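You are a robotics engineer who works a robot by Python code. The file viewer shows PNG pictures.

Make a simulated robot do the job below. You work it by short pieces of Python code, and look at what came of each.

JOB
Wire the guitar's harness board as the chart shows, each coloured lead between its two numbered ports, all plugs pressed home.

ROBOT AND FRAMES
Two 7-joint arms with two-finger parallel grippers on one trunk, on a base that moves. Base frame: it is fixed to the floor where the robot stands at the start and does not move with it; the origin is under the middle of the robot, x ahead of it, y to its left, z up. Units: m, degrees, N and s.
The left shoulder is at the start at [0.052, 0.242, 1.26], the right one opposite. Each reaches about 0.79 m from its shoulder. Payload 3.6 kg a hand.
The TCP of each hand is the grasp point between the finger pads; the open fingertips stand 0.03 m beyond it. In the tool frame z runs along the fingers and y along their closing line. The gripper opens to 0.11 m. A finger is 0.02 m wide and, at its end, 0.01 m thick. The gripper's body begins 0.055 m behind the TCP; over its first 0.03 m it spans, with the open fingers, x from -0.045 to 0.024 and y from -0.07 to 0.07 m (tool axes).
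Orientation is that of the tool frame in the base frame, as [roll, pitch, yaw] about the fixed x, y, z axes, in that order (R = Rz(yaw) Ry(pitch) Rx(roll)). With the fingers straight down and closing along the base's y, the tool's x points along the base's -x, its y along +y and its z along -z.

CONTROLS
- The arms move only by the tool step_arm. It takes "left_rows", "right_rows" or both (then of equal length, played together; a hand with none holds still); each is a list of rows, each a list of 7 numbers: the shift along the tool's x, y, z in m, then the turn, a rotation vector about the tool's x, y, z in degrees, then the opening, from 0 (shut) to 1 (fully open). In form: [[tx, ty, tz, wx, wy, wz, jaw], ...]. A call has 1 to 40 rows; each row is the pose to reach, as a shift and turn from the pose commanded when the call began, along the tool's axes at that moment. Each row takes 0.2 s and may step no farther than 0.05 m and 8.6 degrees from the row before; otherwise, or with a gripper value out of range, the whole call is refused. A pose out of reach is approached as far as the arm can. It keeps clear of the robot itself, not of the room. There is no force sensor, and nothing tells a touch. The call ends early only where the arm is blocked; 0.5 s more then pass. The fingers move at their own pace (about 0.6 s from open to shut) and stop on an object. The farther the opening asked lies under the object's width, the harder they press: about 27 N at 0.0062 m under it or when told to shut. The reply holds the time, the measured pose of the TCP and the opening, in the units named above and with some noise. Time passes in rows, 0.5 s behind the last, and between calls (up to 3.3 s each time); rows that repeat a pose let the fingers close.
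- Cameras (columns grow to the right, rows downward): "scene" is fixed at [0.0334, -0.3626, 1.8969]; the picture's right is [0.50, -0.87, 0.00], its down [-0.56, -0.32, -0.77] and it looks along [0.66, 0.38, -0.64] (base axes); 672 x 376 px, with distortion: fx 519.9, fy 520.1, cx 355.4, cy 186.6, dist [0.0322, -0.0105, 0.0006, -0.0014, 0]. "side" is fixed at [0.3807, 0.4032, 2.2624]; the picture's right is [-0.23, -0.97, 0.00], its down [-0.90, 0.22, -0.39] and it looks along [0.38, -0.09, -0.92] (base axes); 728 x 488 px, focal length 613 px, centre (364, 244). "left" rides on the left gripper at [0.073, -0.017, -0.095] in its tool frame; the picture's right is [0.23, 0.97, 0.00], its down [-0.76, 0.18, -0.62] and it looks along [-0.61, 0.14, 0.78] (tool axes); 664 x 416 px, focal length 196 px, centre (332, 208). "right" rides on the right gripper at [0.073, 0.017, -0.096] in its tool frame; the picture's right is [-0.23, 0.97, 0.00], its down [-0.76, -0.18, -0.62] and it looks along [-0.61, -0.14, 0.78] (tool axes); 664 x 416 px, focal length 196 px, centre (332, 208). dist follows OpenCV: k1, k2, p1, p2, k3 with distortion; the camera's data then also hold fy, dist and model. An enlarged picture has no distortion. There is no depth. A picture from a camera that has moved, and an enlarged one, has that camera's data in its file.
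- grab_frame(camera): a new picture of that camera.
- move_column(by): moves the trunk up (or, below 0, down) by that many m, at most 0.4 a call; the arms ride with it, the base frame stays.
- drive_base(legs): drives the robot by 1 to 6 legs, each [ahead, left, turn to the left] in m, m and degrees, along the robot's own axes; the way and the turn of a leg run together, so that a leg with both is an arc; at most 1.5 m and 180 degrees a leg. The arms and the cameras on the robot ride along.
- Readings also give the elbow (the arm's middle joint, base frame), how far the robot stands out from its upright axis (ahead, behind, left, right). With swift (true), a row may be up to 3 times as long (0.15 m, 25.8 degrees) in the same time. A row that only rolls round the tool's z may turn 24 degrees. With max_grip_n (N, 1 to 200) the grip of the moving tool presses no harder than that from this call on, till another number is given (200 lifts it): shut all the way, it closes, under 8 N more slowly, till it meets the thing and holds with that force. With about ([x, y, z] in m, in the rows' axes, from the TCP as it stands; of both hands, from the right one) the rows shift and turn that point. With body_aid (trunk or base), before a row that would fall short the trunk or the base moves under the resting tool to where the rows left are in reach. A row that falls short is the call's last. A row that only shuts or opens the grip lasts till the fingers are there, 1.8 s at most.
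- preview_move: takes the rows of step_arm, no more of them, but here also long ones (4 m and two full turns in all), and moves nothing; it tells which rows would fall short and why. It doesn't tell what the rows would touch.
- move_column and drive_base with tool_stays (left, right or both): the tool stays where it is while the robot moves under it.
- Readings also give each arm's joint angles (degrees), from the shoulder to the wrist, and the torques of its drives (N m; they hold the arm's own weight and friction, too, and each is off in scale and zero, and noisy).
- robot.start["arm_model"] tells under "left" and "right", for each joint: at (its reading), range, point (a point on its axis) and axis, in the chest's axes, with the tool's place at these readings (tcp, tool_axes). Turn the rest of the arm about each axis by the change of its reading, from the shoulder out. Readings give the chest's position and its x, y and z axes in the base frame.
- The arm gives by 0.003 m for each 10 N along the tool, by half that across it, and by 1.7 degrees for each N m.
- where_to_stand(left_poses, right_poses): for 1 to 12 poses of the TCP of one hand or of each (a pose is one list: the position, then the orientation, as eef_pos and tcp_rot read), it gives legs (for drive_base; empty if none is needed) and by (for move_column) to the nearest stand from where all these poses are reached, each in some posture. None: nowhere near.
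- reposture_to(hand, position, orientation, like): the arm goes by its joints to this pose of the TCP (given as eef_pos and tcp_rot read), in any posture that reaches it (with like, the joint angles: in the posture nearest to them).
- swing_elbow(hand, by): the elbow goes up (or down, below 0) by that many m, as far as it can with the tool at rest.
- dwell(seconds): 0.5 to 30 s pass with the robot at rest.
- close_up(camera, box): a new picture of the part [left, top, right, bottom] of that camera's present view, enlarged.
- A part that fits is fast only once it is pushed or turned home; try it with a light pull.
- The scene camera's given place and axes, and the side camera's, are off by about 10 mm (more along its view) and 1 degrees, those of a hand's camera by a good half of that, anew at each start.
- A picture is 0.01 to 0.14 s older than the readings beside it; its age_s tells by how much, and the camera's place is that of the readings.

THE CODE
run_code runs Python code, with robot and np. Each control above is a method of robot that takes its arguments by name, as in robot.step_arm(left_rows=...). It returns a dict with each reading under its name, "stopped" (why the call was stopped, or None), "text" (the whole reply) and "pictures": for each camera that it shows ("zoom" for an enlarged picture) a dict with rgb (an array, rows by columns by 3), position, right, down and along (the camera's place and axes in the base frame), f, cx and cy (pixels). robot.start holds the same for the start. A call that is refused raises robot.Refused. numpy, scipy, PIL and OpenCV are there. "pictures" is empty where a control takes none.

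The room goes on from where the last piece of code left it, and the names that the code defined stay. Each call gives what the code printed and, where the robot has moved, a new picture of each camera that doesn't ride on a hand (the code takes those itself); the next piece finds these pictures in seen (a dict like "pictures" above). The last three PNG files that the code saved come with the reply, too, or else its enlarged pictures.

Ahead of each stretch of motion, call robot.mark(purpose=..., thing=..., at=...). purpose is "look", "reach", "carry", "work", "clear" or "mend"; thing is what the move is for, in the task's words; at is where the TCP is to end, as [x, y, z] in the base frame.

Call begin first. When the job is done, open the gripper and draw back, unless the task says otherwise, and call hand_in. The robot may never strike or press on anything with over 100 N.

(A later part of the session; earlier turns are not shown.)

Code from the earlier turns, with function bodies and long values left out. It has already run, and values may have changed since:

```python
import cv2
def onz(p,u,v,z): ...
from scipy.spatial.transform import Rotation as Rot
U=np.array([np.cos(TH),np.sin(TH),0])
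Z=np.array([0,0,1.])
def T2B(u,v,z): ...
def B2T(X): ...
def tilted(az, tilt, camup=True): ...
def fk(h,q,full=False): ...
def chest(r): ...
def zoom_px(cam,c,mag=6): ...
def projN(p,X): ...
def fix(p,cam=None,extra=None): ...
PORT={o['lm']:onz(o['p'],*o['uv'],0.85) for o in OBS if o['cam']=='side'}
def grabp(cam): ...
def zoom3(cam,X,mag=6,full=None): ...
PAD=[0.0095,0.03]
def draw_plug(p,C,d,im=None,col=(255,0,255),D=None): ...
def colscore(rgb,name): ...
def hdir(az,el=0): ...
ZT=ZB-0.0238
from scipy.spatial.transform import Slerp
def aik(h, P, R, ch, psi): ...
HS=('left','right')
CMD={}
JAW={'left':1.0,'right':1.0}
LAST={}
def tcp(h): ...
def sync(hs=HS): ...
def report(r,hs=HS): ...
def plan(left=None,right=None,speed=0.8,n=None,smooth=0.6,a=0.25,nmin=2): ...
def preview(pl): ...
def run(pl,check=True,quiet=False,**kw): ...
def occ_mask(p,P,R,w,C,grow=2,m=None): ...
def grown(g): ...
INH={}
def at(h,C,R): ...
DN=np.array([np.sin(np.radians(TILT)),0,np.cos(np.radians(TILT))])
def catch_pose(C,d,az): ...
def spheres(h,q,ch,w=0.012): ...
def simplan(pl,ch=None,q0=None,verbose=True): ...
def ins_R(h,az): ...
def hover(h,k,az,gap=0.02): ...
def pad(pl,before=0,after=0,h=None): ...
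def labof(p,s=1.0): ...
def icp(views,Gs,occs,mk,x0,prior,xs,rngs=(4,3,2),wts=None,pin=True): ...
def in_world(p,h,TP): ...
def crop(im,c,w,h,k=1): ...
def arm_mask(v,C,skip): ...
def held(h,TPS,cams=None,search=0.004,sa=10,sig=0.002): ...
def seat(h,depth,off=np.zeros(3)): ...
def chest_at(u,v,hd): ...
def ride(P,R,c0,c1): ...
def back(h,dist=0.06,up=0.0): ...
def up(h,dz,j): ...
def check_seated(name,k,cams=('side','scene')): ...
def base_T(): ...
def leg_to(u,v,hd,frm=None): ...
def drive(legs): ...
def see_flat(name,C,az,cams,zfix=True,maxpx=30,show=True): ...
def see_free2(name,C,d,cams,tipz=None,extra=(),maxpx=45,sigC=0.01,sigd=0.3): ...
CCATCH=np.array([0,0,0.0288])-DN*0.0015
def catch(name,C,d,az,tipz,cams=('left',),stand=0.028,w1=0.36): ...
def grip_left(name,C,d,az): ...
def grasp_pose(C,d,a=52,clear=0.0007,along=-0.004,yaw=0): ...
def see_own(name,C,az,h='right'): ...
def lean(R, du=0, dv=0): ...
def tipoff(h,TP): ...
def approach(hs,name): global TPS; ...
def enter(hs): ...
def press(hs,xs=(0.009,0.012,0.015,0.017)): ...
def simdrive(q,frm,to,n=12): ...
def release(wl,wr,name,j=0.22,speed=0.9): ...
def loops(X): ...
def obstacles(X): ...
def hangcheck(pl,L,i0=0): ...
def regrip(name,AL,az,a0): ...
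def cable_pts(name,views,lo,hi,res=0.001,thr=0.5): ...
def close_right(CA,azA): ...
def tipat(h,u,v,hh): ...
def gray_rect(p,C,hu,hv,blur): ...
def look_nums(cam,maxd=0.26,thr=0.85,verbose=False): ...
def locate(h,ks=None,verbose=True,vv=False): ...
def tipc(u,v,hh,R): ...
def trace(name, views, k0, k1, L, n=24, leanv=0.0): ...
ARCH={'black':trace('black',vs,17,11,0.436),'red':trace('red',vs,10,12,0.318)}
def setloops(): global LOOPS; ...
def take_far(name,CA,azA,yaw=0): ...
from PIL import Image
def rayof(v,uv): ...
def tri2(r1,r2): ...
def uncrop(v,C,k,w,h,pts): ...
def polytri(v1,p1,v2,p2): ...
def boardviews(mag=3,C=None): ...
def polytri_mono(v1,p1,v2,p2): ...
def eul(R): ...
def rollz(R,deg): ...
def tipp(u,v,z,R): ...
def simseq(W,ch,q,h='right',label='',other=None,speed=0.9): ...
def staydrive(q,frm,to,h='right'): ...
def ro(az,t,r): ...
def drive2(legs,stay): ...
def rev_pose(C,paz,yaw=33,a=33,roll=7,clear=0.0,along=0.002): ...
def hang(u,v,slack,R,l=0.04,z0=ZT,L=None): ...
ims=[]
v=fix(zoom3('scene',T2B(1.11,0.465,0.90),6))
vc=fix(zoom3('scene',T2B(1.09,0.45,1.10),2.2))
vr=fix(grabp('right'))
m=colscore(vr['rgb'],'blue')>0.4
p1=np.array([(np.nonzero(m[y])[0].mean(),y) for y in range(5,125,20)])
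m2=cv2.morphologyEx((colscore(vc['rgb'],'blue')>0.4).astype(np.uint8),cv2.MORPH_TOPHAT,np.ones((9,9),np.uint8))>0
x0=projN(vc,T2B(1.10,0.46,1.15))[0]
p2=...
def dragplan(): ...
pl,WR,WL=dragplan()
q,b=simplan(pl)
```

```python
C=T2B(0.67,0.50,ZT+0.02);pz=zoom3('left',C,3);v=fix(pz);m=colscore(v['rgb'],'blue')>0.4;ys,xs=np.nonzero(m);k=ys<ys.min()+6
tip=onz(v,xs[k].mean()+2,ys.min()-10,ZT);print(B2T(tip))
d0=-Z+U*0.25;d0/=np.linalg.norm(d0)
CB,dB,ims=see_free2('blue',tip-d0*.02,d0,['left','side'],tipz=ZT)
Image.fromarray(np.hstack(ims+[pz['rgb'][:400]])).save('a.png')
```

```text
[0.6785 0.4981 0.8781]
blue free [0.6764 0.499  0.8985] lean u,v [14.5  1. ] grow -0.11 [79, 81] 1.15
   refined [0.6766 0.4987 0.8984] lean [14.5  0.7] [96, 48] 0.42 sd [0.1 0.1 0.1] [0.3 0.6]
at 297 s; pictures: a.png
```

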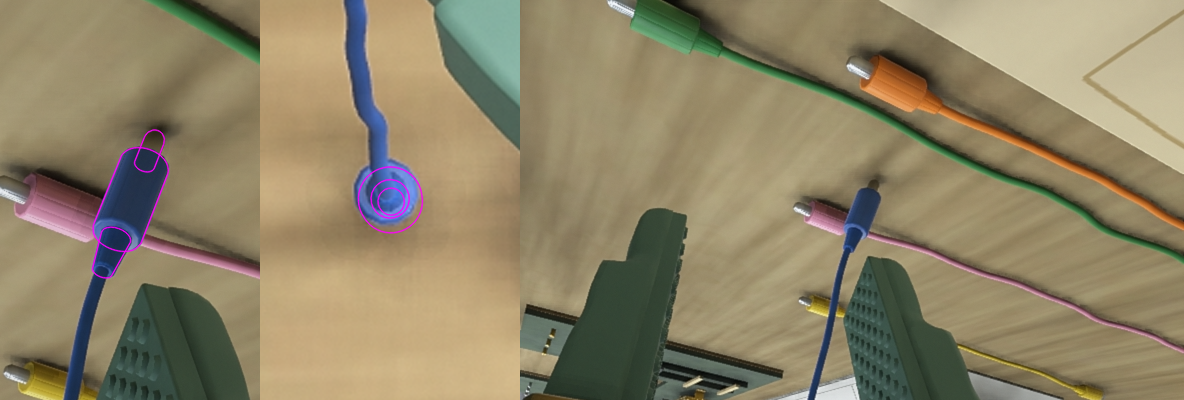

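```python
o=catch('blue',CB,dB,-76,ZT,cams=('left',),w1=0.34)
if o:
    CB,dB,ims=o;Image.fromarray(np.hstack(ims+[grabp('left')['rgb'][:400]])).save('a.png')
```

```text
{'l arm-table': (0.135, 'wrist', 3), 'l arm-board': (0.111, 'wrist', 3), 'l-chart': (0.26, 'finger', 3), 'l-poster': (0.283, 'finger', 3), 'l-wall': (0.367, 'upper', 0), 'l-cab': (0.898, 'finger', 3), 'l-tray': (0.363, 'finger', 3), 'l-loops': (-0.01, 'fore', 3), 'arms': (0.221, 'body', 'upper', 3)}
left [0.6559 0.5427 0.9389] (np.float64(-59.9), np.float64(43.1)) w 0.0375 dev [ 1.3 -1.   0.3] mm 0.26 deg q [124   5 -95 112  87 -56  42] el [0.58 0.94 1.12]
blue free [0.6756 0.498  0.8984] lean u,v [15.3  2. ] grow -0.11 [83] 0.41
   refined [0.6755 0.4984 0.8986] lean [15.9 -1.1] [103] 0.39 sd [0.1 0.4 0.2] [0.3 0.7]
at 298 s; pictures: scene, side, a.png
```

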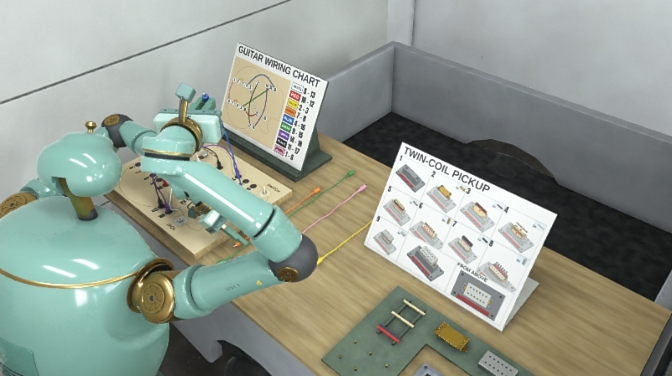

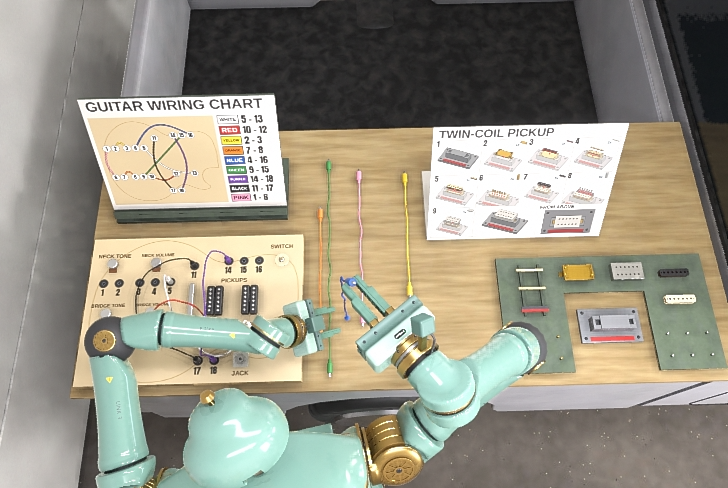

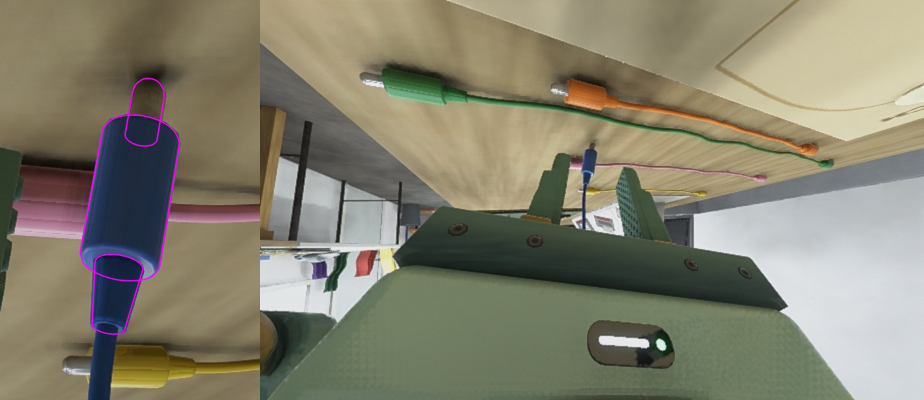

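```python
Pc,Rc=catch_pose(CB,dB,-76);simplan(plan(left=[(Pc,Rc,0.26)],n=4))
for ps in(90,100,110,120,130):
    for q,m,el in aik('left',Pc,Rc,chest(LAST),ps):
        if abs(q[1])<90 and q[5]<0 and m>0:
            X,rr,nm=spheres('left',q,chest(LAST));d=obstacles(X)['loops']-rr;print(ps,np.round(q),np.round(B2T(el),2),round(d.min(),3),nm[d.argmin()])
Image.fromarray(np.hstack([fix(zoom3(c,T2B(0.65,0.8,1.02),3))['rgb'][:376] for c in('side','scene')])).save('b.png')
```

```text
rows 4 {'l arm-board': (0.085, 'wrist', 3), 'l-loops': (-0.03, 'fore', 3)}
   left [120   0 -96 107  80 -54  44] err 0.0001 margin (23, 2) elbow [0.59 0.92 1.09]
90 [110.   1. -88. 107.  80. -66.  41.] [0.6  0.92 1.04] -0.025 fore
100 [117.   1. -94. 107.  80. -57.  43.] [0.59 0.92 1.08] -0.033 fore
110 [ 125.   -1. -101.  107.   79.  -48.   45.] [0.59 0.91 1.12] -0.018 fore
120 [ 133.   -2. -107.  107.   78.  -39.   48.] [0.57 0.9  1.16] 0.002 fore
130 [ 140.   -5. -113.  107.   76.  -30.   52.] [0.56 0.88 1.19] 0.023 fore
at 298 s; pictures: b.png
```

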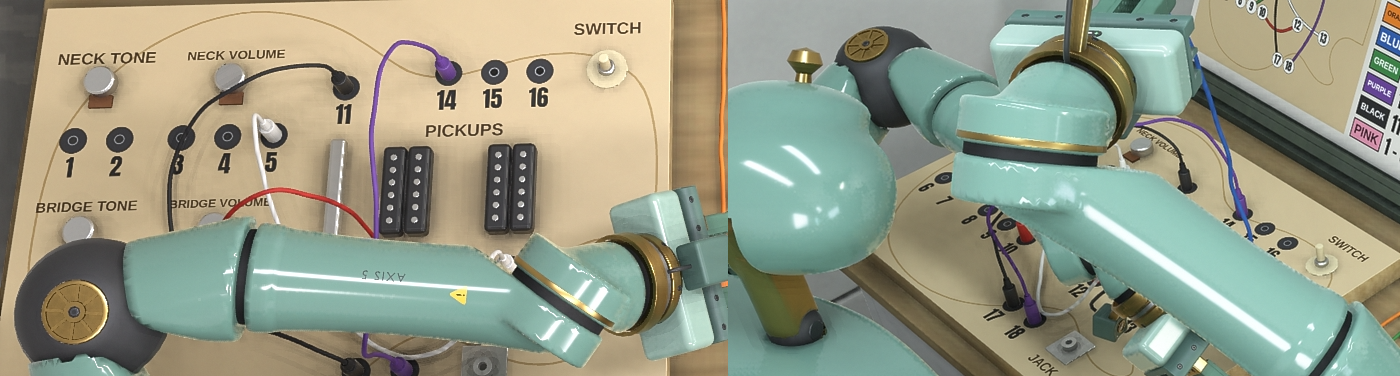

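```python
def swung(h,q,by,ch=None):
    ch=ch or chest(LAST);q=np.array(q,float);p,R,pts,axs=fk(h,q,True);P=ch[1]@p+ch[0];R=ch[1]@R;z0=(ch[1]@pts[3]+ch[0])[2]
    c=[(abs(el[2]-z0-by)*300+np.abs(x-q).max()*0.1,x) for ps in range(40,175,2) for x,m,el in aik(h,P,R,ch,ps) if np.abs(x-q).max()<60];return min(c,key=lambda x:x[0])[1]
save=dict(CMD);si=dict(INH);INH['left']=(CCATCH.copy(),DN.copy())
for by in(0,0.07):
    print('--- swing',by);CMD.update(save);q={h+'_joint angles':LAST[h+'_joint angles'] for h in HS};ch=chest(LAST)
    if by:q['left_joint angles']=swung('left',q['left_joint angles'],by)
    q=simseq([(Pc,Rc)],ch,q,'left','grip')
    q=simseq([at('left',T2B(0.63,0.53,0.935),tilted(-78,38,False)),at('left',T2B(0.565,0.575,0.945),tilted(-84,38,False))],ch,q,'left','stretch')
    q=simseq([at('left',T2B(0.62,0.64,1.10),tilted(-80,38,False)),at('left',T2B(0.72,0.85,1.14),tilted(-78,38,False)),at('left',T2B(0.79,0.99,1.06),tilted(-78,38,False)),hover('left',4,-80)],ch,q,'left','to 4')
CMD.update(save);INH.update(si)
```

```text
--- swing 0
grip rows 2 {'l arm-board': (0.085, 'wrist', 1), 'l-loops': (-0.03, 'fore', 1)}
   left [120   0 -96 107  80 -54  44] err 0.0 margin (23, 2) elbow [0.59 0.92 1.09]
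stretch rows 6 {'l arm-board': (0.092, 'wrist', 0), 'l-loops': (-0.023, 'fore', 0)}
   left [126  16 -89 125 112 -56  33] err 0.0001 margin (19, 4) elbow [0.56 1.   1.13]
to 4 rows 22 {'l arm-table': (0.075, 'upper', 21), 'l arm-board': (0.06, 'upper', 21), 'l-loops': (-0.02, 'finger', 18)}
   left [  96   43  -54   76  146 -116  -16] err 0.0002 margin (1, 5) elbow [0.49 1.12 1.  ]
--- swing 0.07
grip rows 2 {'l arm-board': (0.085, 'wrist', 1), 'l-loops': (0.007, 'fore', 1)}
   left [ 134   -3 -108  107   78  -37   49] err 0.0 margin (20, 2) elbow [0.57 0.9  1.16]
stretch rows 6 {'l arm-board': (0.092, 'wrist', 0), 'l-loops': (0.014, 'fore', 0)}
   left [ 141   14 -101  125  117  -39   23] err 0.0001 margin (19, 4) elbow [0.53 0.99 1.2 ]
to 4 rows 22 {'l arm-table': (0.075, 'upper', 21), 'l arm-board': (0.06, 'upper', 21), 'l-loops': (-0.02, 'finger', 18)}
   left [  96   43  -54   76  146 -116  -16] err 0.0002 margin (1, 5) elbow [0.49 1.12 1.  ]
at 298 s; pictures: none, as the robot has not moved
```

```python
robot.mark(purpose='reach',thing='blue lead, hanging plug',at=list(Pc))
r=robot.swing_elbow(hand='left',by=0.06);report(r,['left'])
CB,dB,ims=see_free2('blue',CB,dB,['left'],tipz=ZT)
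r=grip_left('blue',CB,dB,-76)
TPS={h:tcp(h) for h in HS};fl,i1=held('left',TPS,cams=['left','side'])
Image.fromarray(np.hstack(i1[:2]+[grabp('left')['rgb'][:400]])).save('a.png')
```

```text
left [0.6564 0.5431 0.9384] (np.float64(-59.9), np.float64(43.0)) w 0.0375 dev [ 1.8 -0.6 -0.2] mm 0.20 deg q [ 135    3 -104  112   87  -42   43] el [0.56 0.93 1.17]
blue free [0.6732 0.5001 0.8984] lean u,v [15.4  2.1] grow -0.2 [86] 0.45
   refined [0.6735 0.4993 0.8984] lean [13.9  6.1] [102] 0.39 sd [0.1 0.5 0.2] [0.3 0.9]
left [0.6638 0.5139 0.9188] (np.float64(-56.1), np.float64(38.0)) w 0.011 dev [-0.3 -0.5 -0.8] mm 0.38 deg q [ 135   -6 -106  103   94  -46   40] el [0.57 0.88 1.17]
left held: own view [-1.03  0.47] 35.4 all [-1.1  -0.53] 35.1 c [-1.6 -0.  26.6] ['left', 'side'] [59, 46] rms 1.08 sd [0.11 0.15] 0.6
at 301 s; pictures: scene, side, a.png
```

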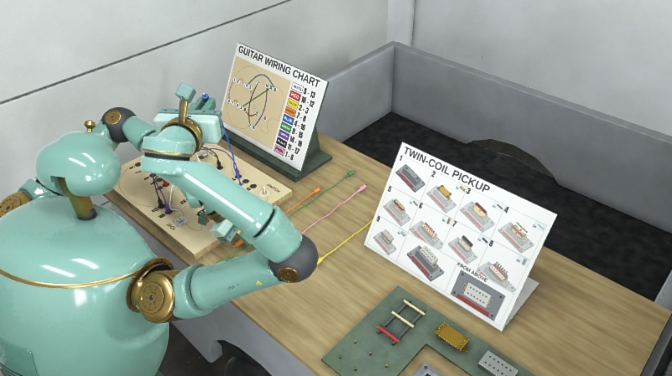

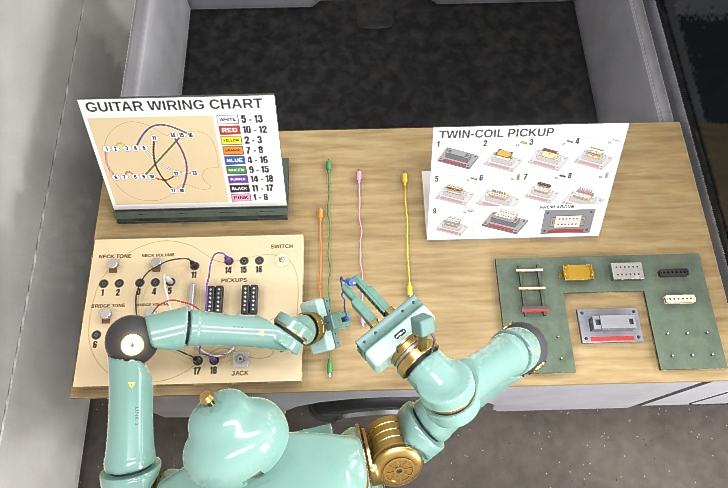

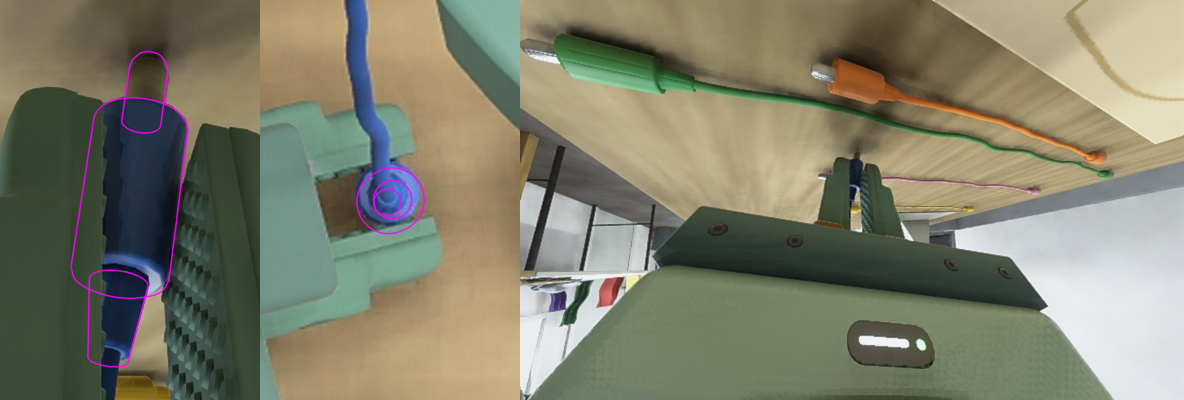

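```python
INH['left']=fl;sync()
Rl=tilted(-22,-7);AL=T2B(0.925,0.415,ZT+0.0125)
WR=[at('right',T2B(0.73,0.475,1.30),tilted(15,50)),at('right',T2B(0.85,0.44,1.15),tilted(-5,24)),at('right',T2B(0.912,0.42,0.99),tilted(-18,4)),(*at('right',AL,Rl),0.,1.4)]
WL=[at('left',T2B(0.645,0.52,0.93),tilted(-76,37,False)),at('left',T2B(0.568,0.572,0.94),tilted(-84,35,False))]
pl=plan(left=WL,right=WR,speed=0.9);q,b=simplan(pl)
print('relief end',B2T(AL-Rl@INH['right'][1]*0.021)-[0,0,ZT],'corner',B2T(WR[-1][0]+Rl@[0.0097,0,PAD[1]])-[0,0,ZT])
robot.mark(purpose='carry',thing='blue lead: set its plug down for a slanted grip',at=list(WR[-1][0]))
dd=[np.linalg.norm(a[0]+a[1]@INH['left'][0]-b_[0]-b_[1]@INH['right'][0]) for a,b_ in zip(pl['left'],pl['right'])]
if max(dd)<0.485 and b['r-poster'][0]>0.02:
    r=run(pl)
    Image.fromarray(np.hstack([fix(zoom3(c,T2B(0.78,0.48,0.92),2.2))['rgb'][:376] for c in('side','scene')])).save('b.png')
    Image.fromarray(np.hstack([grabp('left')['rgb'],grabp('right')['rgb']])).save('a.png')
```

```text
rows 22 {'l-loops': (0.016, 'fore', 10), 'r-poster': (0.043, 'body', 21)}
   left [135  13 -96 122 117 -49  27] err 0.0002 margin (17, 2) elbow [0.55 0.98 1.17]
   right [ 116   34  -92   48  143 -127  -88] err 0.0001 margin (10, 1) elbow [0.67 0.32 1.07]
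   plug distance [0.49 0.48 0.47 0.46 0.44 0.42 0.4  0.39 0.36 0.34 0.33 0.32 0.32 0.32
 0.33 0.34 0.36 0.37 0.38 0.39 0.39 0.39]
relief end [0.9075 0.4221 0.0032] corner [0.9277 0.4139 0.0111]
at 301 s; pictures: none, as the robot has not moved
```

```python
WR=[at('right',T2B(0.76,0.47,1.325),tilted(15,56)),at('right',T2B(0.885,0.44,1.18),tilted(-5,32)),at('right',T2B(0.93,0.42,1.0),tilted(-18,7)),(*at('right',AL,Rl),0.,1.4)]
pr=plan(right=WR,speed=0.92);n=len(pr['right']);pl=plan(left=WL,n=n-8);pr['left']=pad(pl['left'],before=2,after=6,h='left');pl=pr;q,b=simplan(pl)
dd=[np.linalg.norm(a[0]+a[1]@INH['left'][0]-b_[0]-b_[1]@INH['right'][0]) for a,b_ in zip(pl['left'],pl['right'])]
if max(dd)<=dd[0]+0.001 and b['r-poster'][0]>0.02:
    r=run(pl)
    Image.fromarray(np.hstack([fix(zoom3(c,T2B(0.78,0.48,0.92),2.2))['rgb'][:376] for c in('side','scene')])).save('b.png')
    Image.fromarray(np.hstack([grabp('left')['rgb'],grabp('right')['rgb']])).save('a.png')
```

```text
rows 22 {'l-loops': (0.016, 'fore', 8), 'r-poster': (0.043, 'body', 21)}
   right [ 115   34  -90   48  142 -128  -87] err 0.0001 margin (14, 1) elbow [0.67 0.32 1.07]
   left [135  13 -97 122 117 -49  27] err 0.0002 margin (17, 2) elbow [0.55 0.98 1.17]
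   plug distance [0.49 0.49 0.48 0.46 0.45 0.43 0.42 0.41 0.39 0.38 0.38 0.38 0.39 0.39
 0.39 0.39 0.39 0.39 0.39 0.39 0.39 0.39]
right [0.9241 0.417  0.9218] (np.float64(159.3), np.float64(6.7)) w 0.0108 dev [2.1 0.8 2.8] mm 0.34 deg q [ 115   34  -87   47  141 -130  -86] el [0.67 0.32 1.07]
left [0.5664 0.5887 0.9624] (np.float64(-84.1), np.float64(34.9)) w 0.011 dev [0.1 0.2 1.5] mm 0.10 deg q [135  13 -96 122 118 -50  27] el [0.55 0.98 1.18]
at 306 s; pictures: scene, side, b.png, a.png
```

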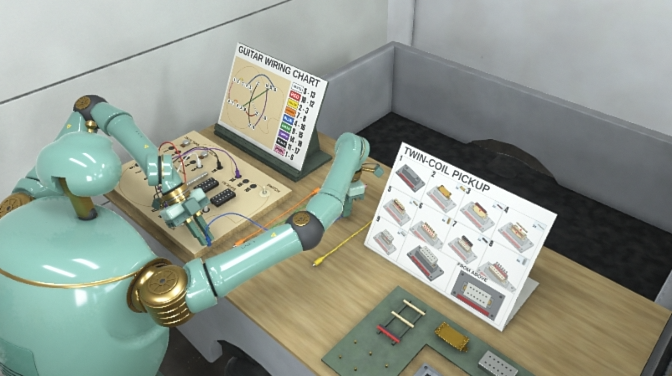

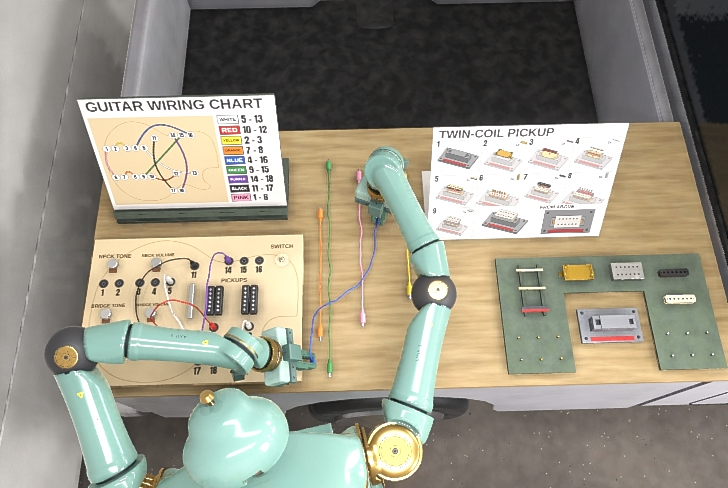

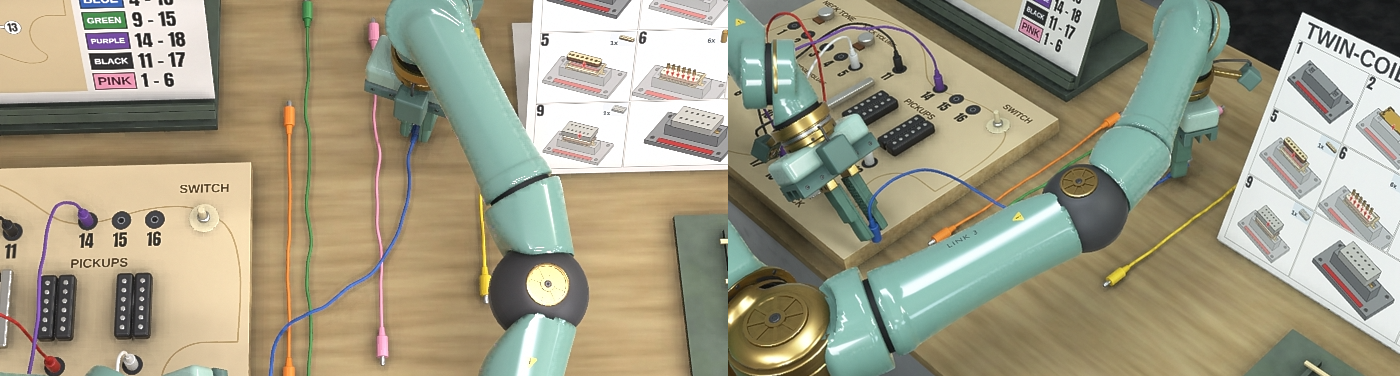

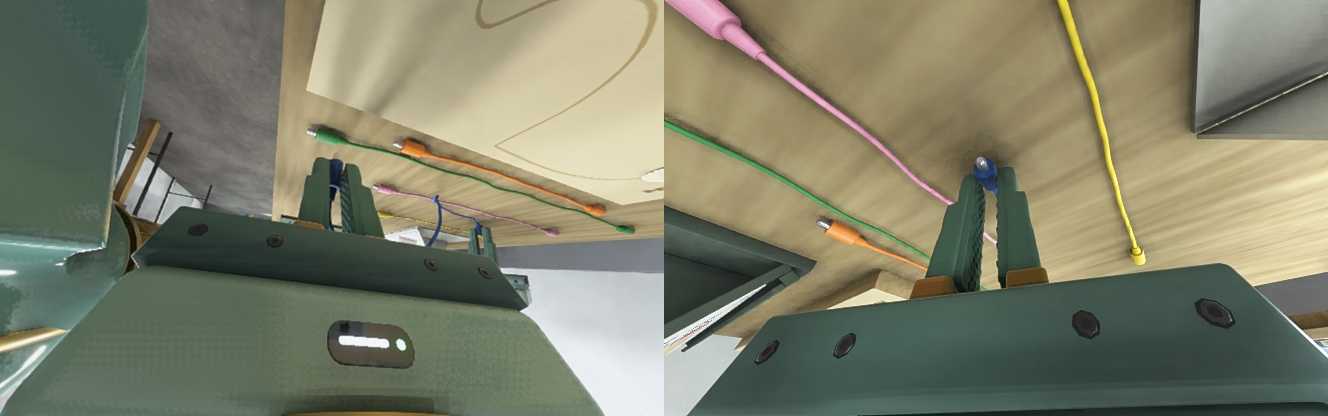

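```python
P,R=tcp('right');P0,R0=WR[-1][:2]
CMD['right']=(P,R);Pd=P-Z*0.003
AL0=np.r_[(P+R@INH['right'][0])[:2],ZT+0.006];az=np.radians(-16)
Pg,Rg=grasp_pose(AL0,hdir(az));Pm,Rm=grasp_pose(AL0,hdir(np.radians(-19)),a=22)
CMD['right']=(Pd,R);JAW['right']=0.22
pl=plan(right=[(Pm+Z*0.015,Rm,0.26),(Pg+Z*0.020,Rg,0.26)],speed=0.95);pl['right']=[(Pd,R,0.),(Pd,R,0.22),(Pd,R,0.22)]+pl['right'];CMD['right']=(P,R);simplan(pl)
robot.mark(purpose='reach',thing='blue lead: slanted grip on its plug',at=list(Pg))
r=run(pl)
CA,azA,im=see_own('blue',AL0,az);Image.fromarray(np.hstack([im,grabp('right')['rgb']])).save('a.png')
```

```text
rows 13 {'r arm-table': (0.098, 'wrist', 12), 'r-poster': (0.044, 'body', 0), 'r-tray': (0.084, 'upper', 12)}
   right [ 108   56  -89  110   70 -101  -65] err 0.0001 margin (23, 5) elbow [0.62 0.21 1.04]
right [0.9083 0.422  0.9244] (np.float64(-15.5), np.float64(52.0)) w 0.0285 dev [1.1 0.6 0.2] mm 0.48 deg q [ 109   56  -90  111   70 -101  -65] el [0.62 0.21 1.03]
blue lying [0.9321 0.4132 0.8841] shift [ 4.9 -2.5  0. ] az -23.1 grow 0.06 [82] 0.09
at 309 s; pictures: scene, side, a.png
```

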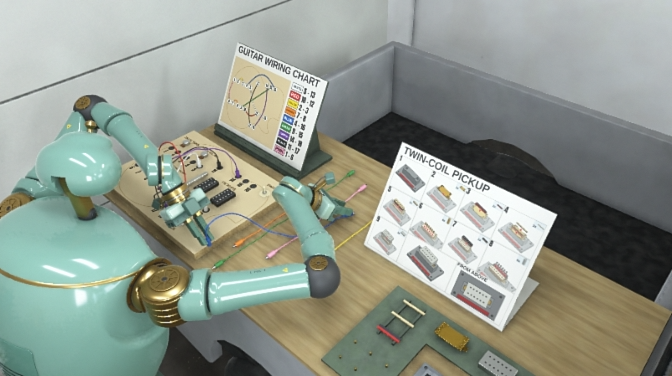

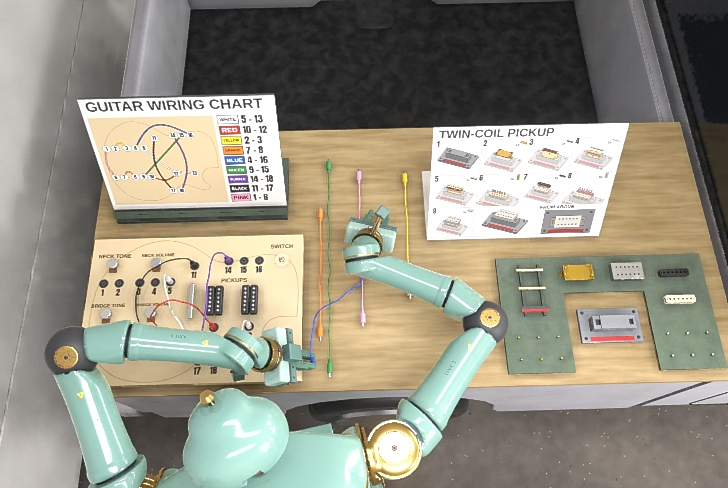

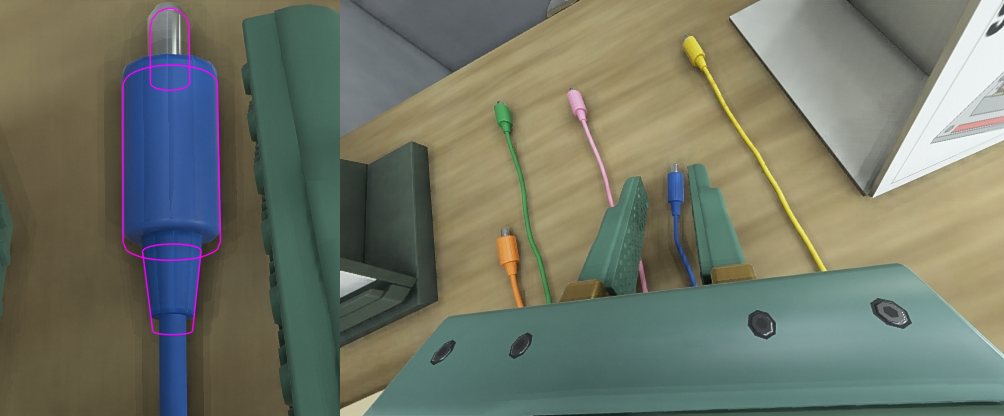

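```python
def refit(name,C,az,h='right'):
    pf=fix(zoom3(h,C));m=arm_mask(pf,C,None);m=occ_mask(pf,*tcp(h),LAST[h+'_width'],C,grow=3,m=m)
    x,info=icp([pf],[labof(pf)],[m],lambda x:(np.r_[x[:2],C[2]],hdir(x[2]),grown(x[3])),[*C[:2],az,0.0001],lambda x:[(x[3]-0.0001)/0.0002],[1e-3,1e-3,.05,1e-3],rngs=(7,4,2))
    C1=np.r_[x[:2],C[2]];print('refit',B2T(C1),round(np.degrees(x[2]),1),info['n'],round(info['rms'],2));return C1,x[2],crop(draw_plug(pf,C1,hdir(x[2])),projN(pf,C1),340,416)
CA,azA,im=refit('blue',CA+hdir(azA)*0.0017,azA)
r=take_far('blue',CA,azA)
TPS={h:tcp(h) for h in HS};fr,i2=held('right',TPS,cams=['right'])
Image.fromarray(np.hstack([im[:400],i2[0],grabp('right')['rgb'][:400]])).save('a.png')
```

```text
refit [0.9334 0.4125 0.8841] -23.0 [99] 0.21
right [0.9119 0.4177 0.904 ] (np.float64(-23.3), np.float64(52.2)) w 0.0102 dev [-2.5 -2.9  0.2] mm 0.39 deg q [ 108   52  -93  107   71 -106  -55] el [0.63 0.23 1.03]
right held: own view [0.5  0.99] 37.3 all [0.5  0.99] 37.3 c [-3.7  0.  30.2] ['right'] [63] rms 0.62 sd [0.14 0.47] 1.0
at 311 s; pictures: scene, side, a.png
```

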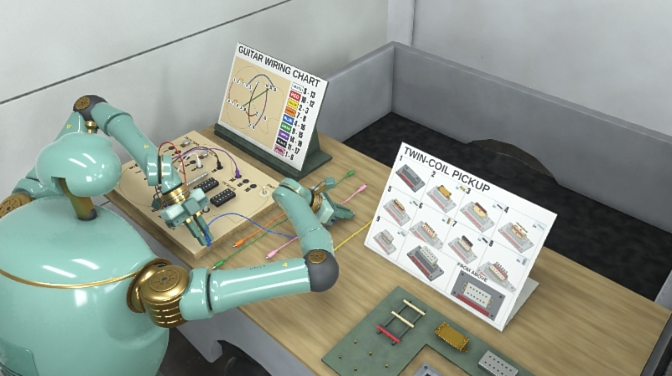

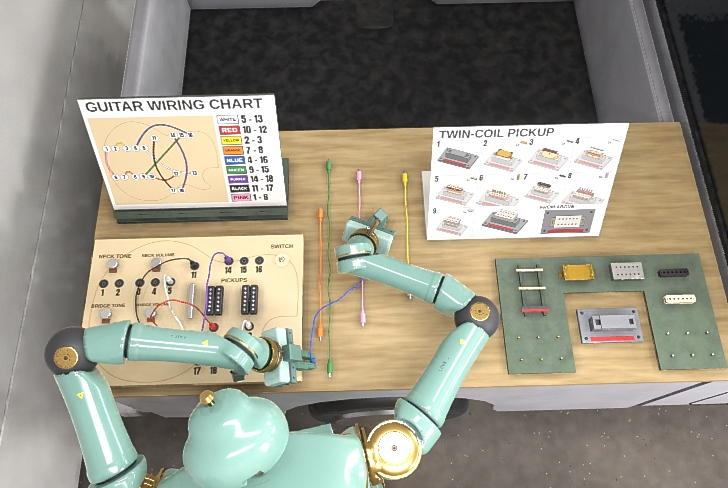

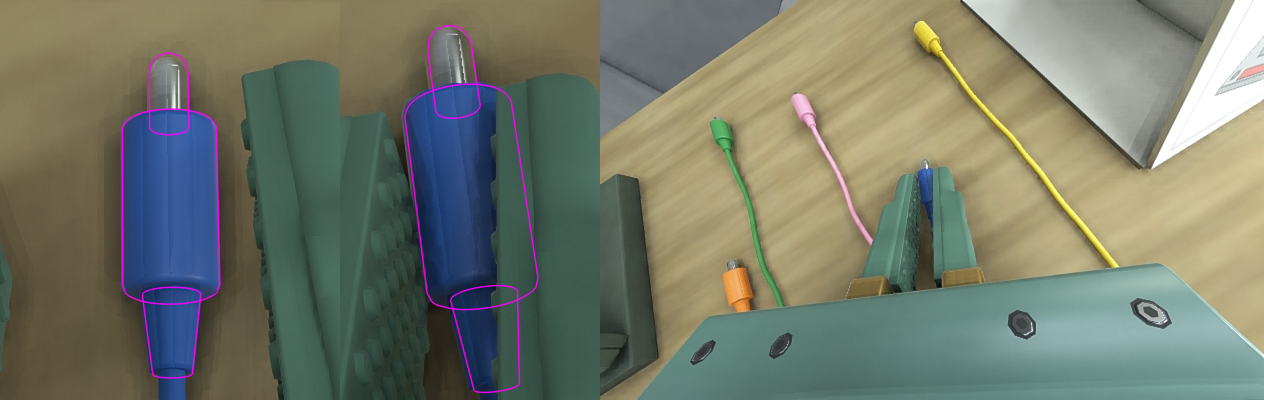

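```python
INH['right']=fr;sync()
def mix(R0,R1,s):return Slerp([0,1],Rot.from_matrix([R0,R1]))(s).as_matrix()
R0=CMD['right'][1];R1=ins_R('right',82)
WL=[at('left',T2B(0.595,0.595,1.04),ins_R('left',-80)),at('left',T2B(0.66,0.69,1.118),ins_R('left',-75)),at('left',T2B(0.755,0.88,1.118),ins_R('left',-72)),at('left',T2B(0.79,0.985,1.05),ins_R('left',-75)),(*at('left',T2B(0.787,0.985,0.958),ins_R('left',-77)),0.,1.2),(*hover('left',4,-77),0.,2.)]
WR=[at('right',T2B(0.915,0.44,0.96),mix(R0,R1,0.1)),at('right',T2B(0.875,0.52,1.06),mix(R0,R1,0.45)),at('right',T2B(0.835,0.64,1.08),mix(R0,R1,0.85)),(*at('right',T2B(0.822,0.70,1.02),R1),0.,1.5),(*hover('right',16,82),0.,2.)]
pl=plan(left=WL,right=WR,speed=0.9);q,b=simplan(pl);print(preview(pl))
for a,b_ in list(zip(pl['left'],pl['right']))[::2]:print(np.round(B2T(a[0]+a[1]@INH['left'][0]),3),np.round(B2T(b_[0]+b_[1]@INH['right'][0]),3),np.round(B2T(b_[1]@INH['right'][1]),2))
print(np.round(ARCH['black'][3::4],3))
```

```text
rows 26 {'l-loops': (-0.002, 'finger', 24), 'r arm-table': (0.079, 'wrist', 0), 'r-poster': (0.09, 'body', 0), 'r-tray': (0.092, 'upper', 0), 'r-loops': (0.066, 'finger', 24)}
   left [ 111   47  -79   78  149 -101  -24] err 0.0001 margin (1, 5) elbow [0.47 1.14 1.05]
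   right [115  34 -85  91 125 -74   6] err 0.0001 margin (16, 5) elbow [0.67 0.31 1.07]
   plug distance [0.4  0.4  0.39 0.38 0.37 0.35 0.33 0.32 0.3  0.29 0.29 0.28 0.28 0.29
 0.29 0.3  0.31 0.31 0.3  0.29 0.28 0.26 0.25 0.25 0.25 0.24]
every row is in reach
[0.568 0.573 0.943] [0.931 0.41  0.884] [ 0.92 -0.4  -0.01]
[0.573 0.577 0.961] [0.927 0.417 0.903] [ 0.91 -0.42 -0.04]
[0.588 0.59  1.012] [0.916 0.439 0.952] [ 0.87 -0.48 -0.14]
[0.618 0.629 1.068] [0.9   0.469 0.996] [ 0.78 -0.54 -0.32]
[0.656 0.686 1.109] [0.884 0.5   1.035] [ 0.65 -0.56 -0.51]
[0.692 0.754 1.118] [0.869 0.536 1.061] [ 0.51 -0.52 -0.69]
[0.728 0.826 1.118] [0.855 0.577 1.068] [ 0.36 -0.43 -0.83]
[0.76  0.896 1.105] [0.842 0.618 1.075] [ 0.21 -0.29 -0.93]
[0.781 0.959 1.065] [0.831 0.657 1.062] [ 0.1  -0.15 -0.98]
[0.788 0.984 1.008] [0.824 0.692 1.026] [ 0.02 -0.03 -1.  ]
[0.784 0.975 0.959] [0.821 0.702 0.985] [ 0. -0. -1.]
[0.776 0.953 0.946] [0.821 0.703 0.955] [ 0.  0. -1.]
[0.773 0.944 0.943] [0.821 0.704 0.944] [ 0.  0. -1.]
[[0.592 0.841 0.971]
 [0.609 0.879 0.989]
 [0.636 0.924 0.987]
 [0.668 0.959 0.982]
 [0.705 0.977 0.982]
 [0.742 0.973 0.987]
 [0.775 0.948 0.993]
 [0.799 0.91  0.988]
 [0.81  0.873 0.966]
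 [0.811 0.855 0.934]]
at 311 s; pictures: scene, side
```

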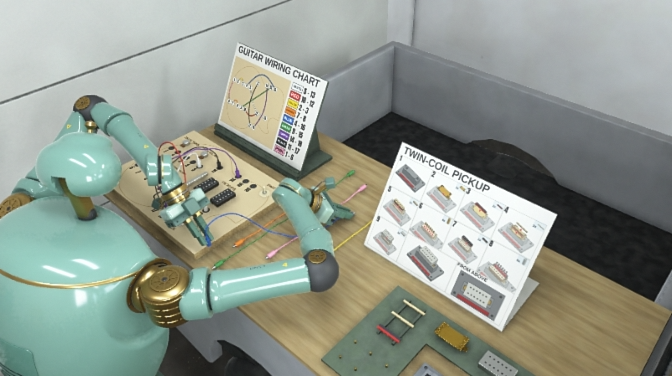

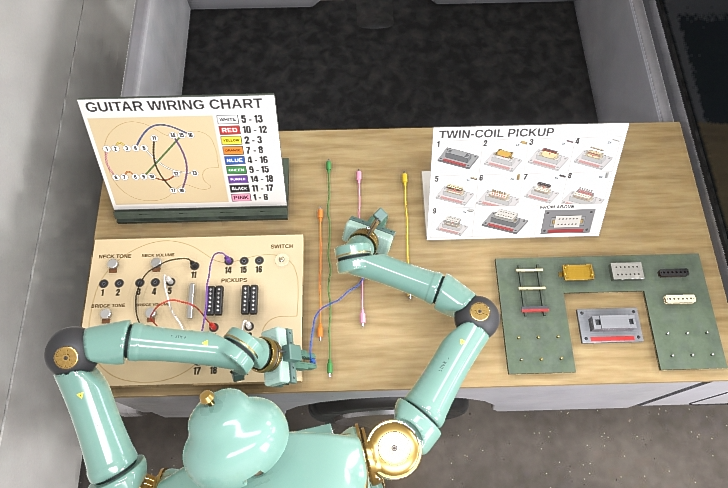

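```python
robot.mark(purpose='carry',thing='blue lead to ports 4 and 16',at=list(seat('left',0)[0]*0+hover('left',4,-77)[0]))
r=run(pl)
TG={'left':4,'right':16};TPS={h:locate(h) for h in HS}
fl,i1=held('left',TPS);fr,i2=held('right',TPS)
Image.fromarray(np.vstack([np.hstack(i1),np.hstack(i2)])).save('a.png')
BV=boardviews(3.2,T2B(0.76,0.86,0.98))
Image.fromarray(np.hstack([BV[0]['rgb'][50:426],BV[1]['rgb']])).save('b.png')
Image.fromarray(np.hstack([grabp('left')['rgb'],grabp('right')['rgb']])).save('c.png')
```

```text
left [0.7712 0.9591 0.963 ] (np.float64(-77.2), np.float64(35.0)) w 0.011 dev [ 2.  -0.7 -0.8] mm 0.23 deg q [ 108   47  -75   78  148 -102  -22] el [0.47 1.14 1.04]
right [0.8188 0.6858 0.9644] (np.float64(82.2), np.float64(37.4)) w 0.0102 dev [ 1.1  3.3 -0.4] mm 0.33 deg q [115  34 -86  91 126 -73   5] el [0.67 0.32 1.07]
left marks p2 p3 p4 p9 3 5 10 | maxres 0.3 vs cmd [ 1.74 -0.7  -1.77]
right marks p15 p16 14 15 16 pickups | maxres 0.7 vs cmd [ 1.73  1.82 -1.79]
left held: own view [0.17 0.6 ] 31.2 all [-0.11  1.91] 33.3 c [-2.6  0.1 28.3] ['left', 'right', 'side', 'scene'] [58, 79, 30, 41] rms 0.45 sd [0.08 0.08] 0.5
right held: own view [ 0.15 -0.58] 36.2 all [0.12 0.1 ] 37.3 c [-3.7  0.  30.4] ['right', 'side'] [55, 26] rms 0.45 sd [0.12 0.21] 0.8
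Traceback (most recent call last):
  File "code142", line 7, in <module>
    Image.fromarray(np.hstack([BV[0]['rgb'][50:426],BV[1]['rgb']])).save('b.png')
                    ~~~~~~~~~^^^^^^^^^^^^^^^^^^^^^^^^^^^^^^^^^^^^^
ValueError: all the input array dimensions except for the concatenation axis must match exactly, but along dimension 0, the array at index 0 has size 376 and the array at index 1 has size 378
at 317 s; pictures: scene, side, a.png
```

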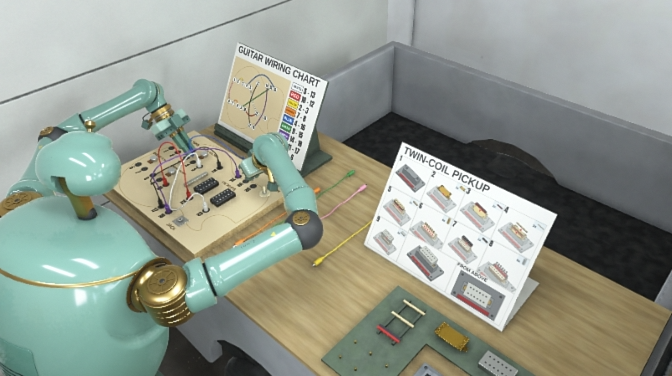

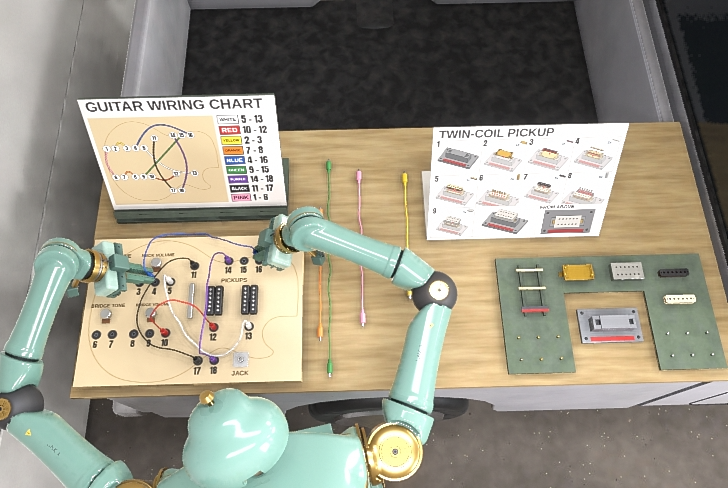

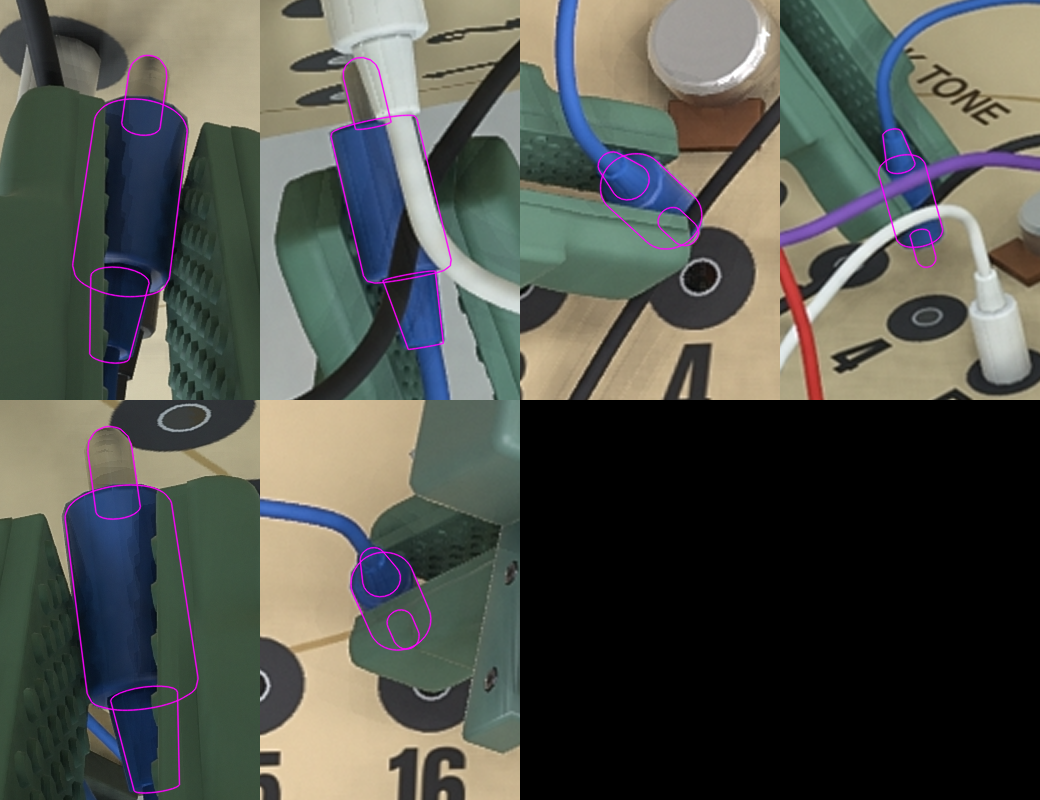

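```python
INH['left']=fl;INH['right']=fr
def hs(ims):
    H=min(i.shape[0] for i in ims);return np.hstack([i[:H] for i in ims])
C=T2B(0.765,0.95,0.945);ims=[];VW=[]
for cam in ('side','scene'):
    v=fix(zoom3(cam,C));VW.append(v);im=cv2.resize(v['rgb'],None,fx=2,fy=2,interpolation=cv2.INTER_CUBIC);ims.append(crop(im,projN(v,C)*2,700,700))
Image.fromarray(hs(ims)).save('a.png')
fu=in_world(grabp('right'),'right',TPS['right']);vr=in_world(zoom_px('right',projN(fu,C),6),'right',TPS['right'])
fu=in_world(grabp('left'),'left',TPS['left']);vl=in_world(zoom_px('left',projN(fu,C),2.2),'left',TPS['left'])
Image.fromarray(hs([vr['rgb'],vl['rgb']])).save('b.png')
```

```text
at 317 s; pictures: a.png, b.png
```

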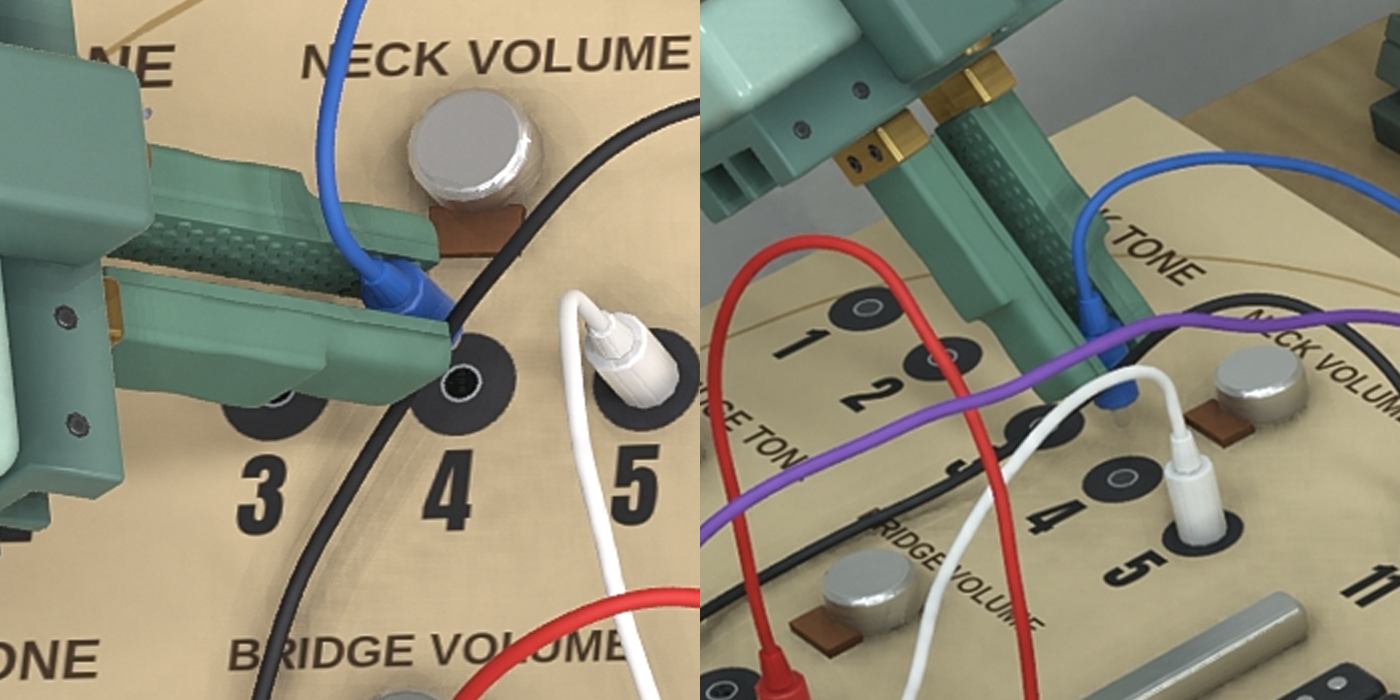

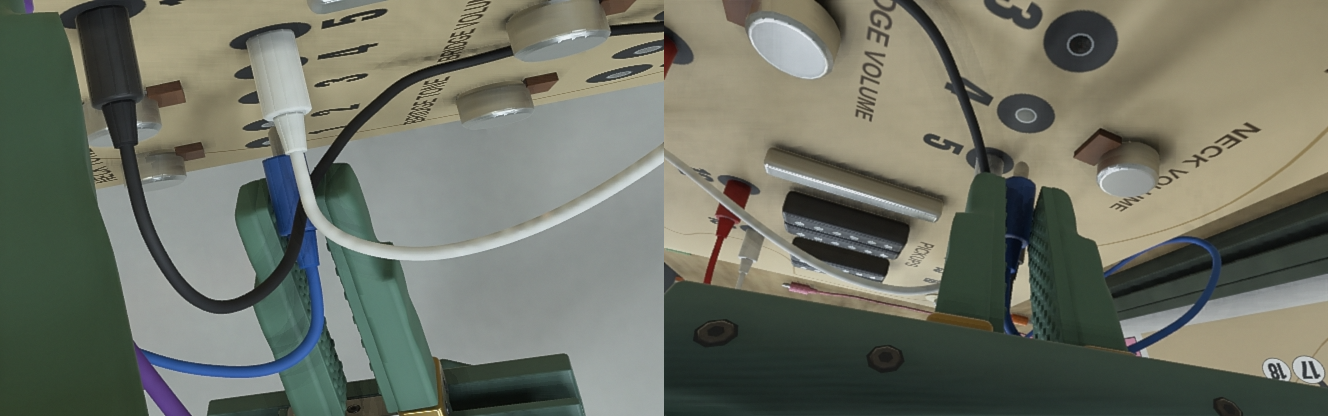

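```python
ims=approach(['left','right'],'blue')
def look3(C,cams=('side','scene'),w=460,h=416,k=2.5):
    o=[]
    for cam in cams:
        if cam in HS:
            fu=in_world(grabp(cam),cam,TPS[cam]);v=in_world(zoom_px(cam,projN(fu,C),6),cam,TPS[cam]);kk=1.5
        else:v=fix(zoom3(cam,C));kk=k
        o.append(crop(cv2.resize(v['rgb'],None,fx=kk,fy=kk,interpolation=cv2.INTER_CUBIC),projN(v,C)*kk,w,h))
    return o
Image.fromarray(hs(ims)).save('a.png');Image.fromarray(hs(look3(PORT[4]+Z*0.015,('side','scene','right')))).save('b.png')
```

```text
left marks p2 p3 p4 p9 3 5 10 | maxres 0.5 vs cmd [-0.25 -0.27 -0.42]
right marks p16 14 15 16 pickups | maxres 0.6 vs cmd [-0.01  0.09  0.72]
left tip vs port [-0.36 -0.45  1.64] lean [-0.2 -0.2]
right tip vs port [-0.14  0.16  2.75] lean [-0.2  0.1]
at 318 s; pictures: scene, side, a.png, b.png
```

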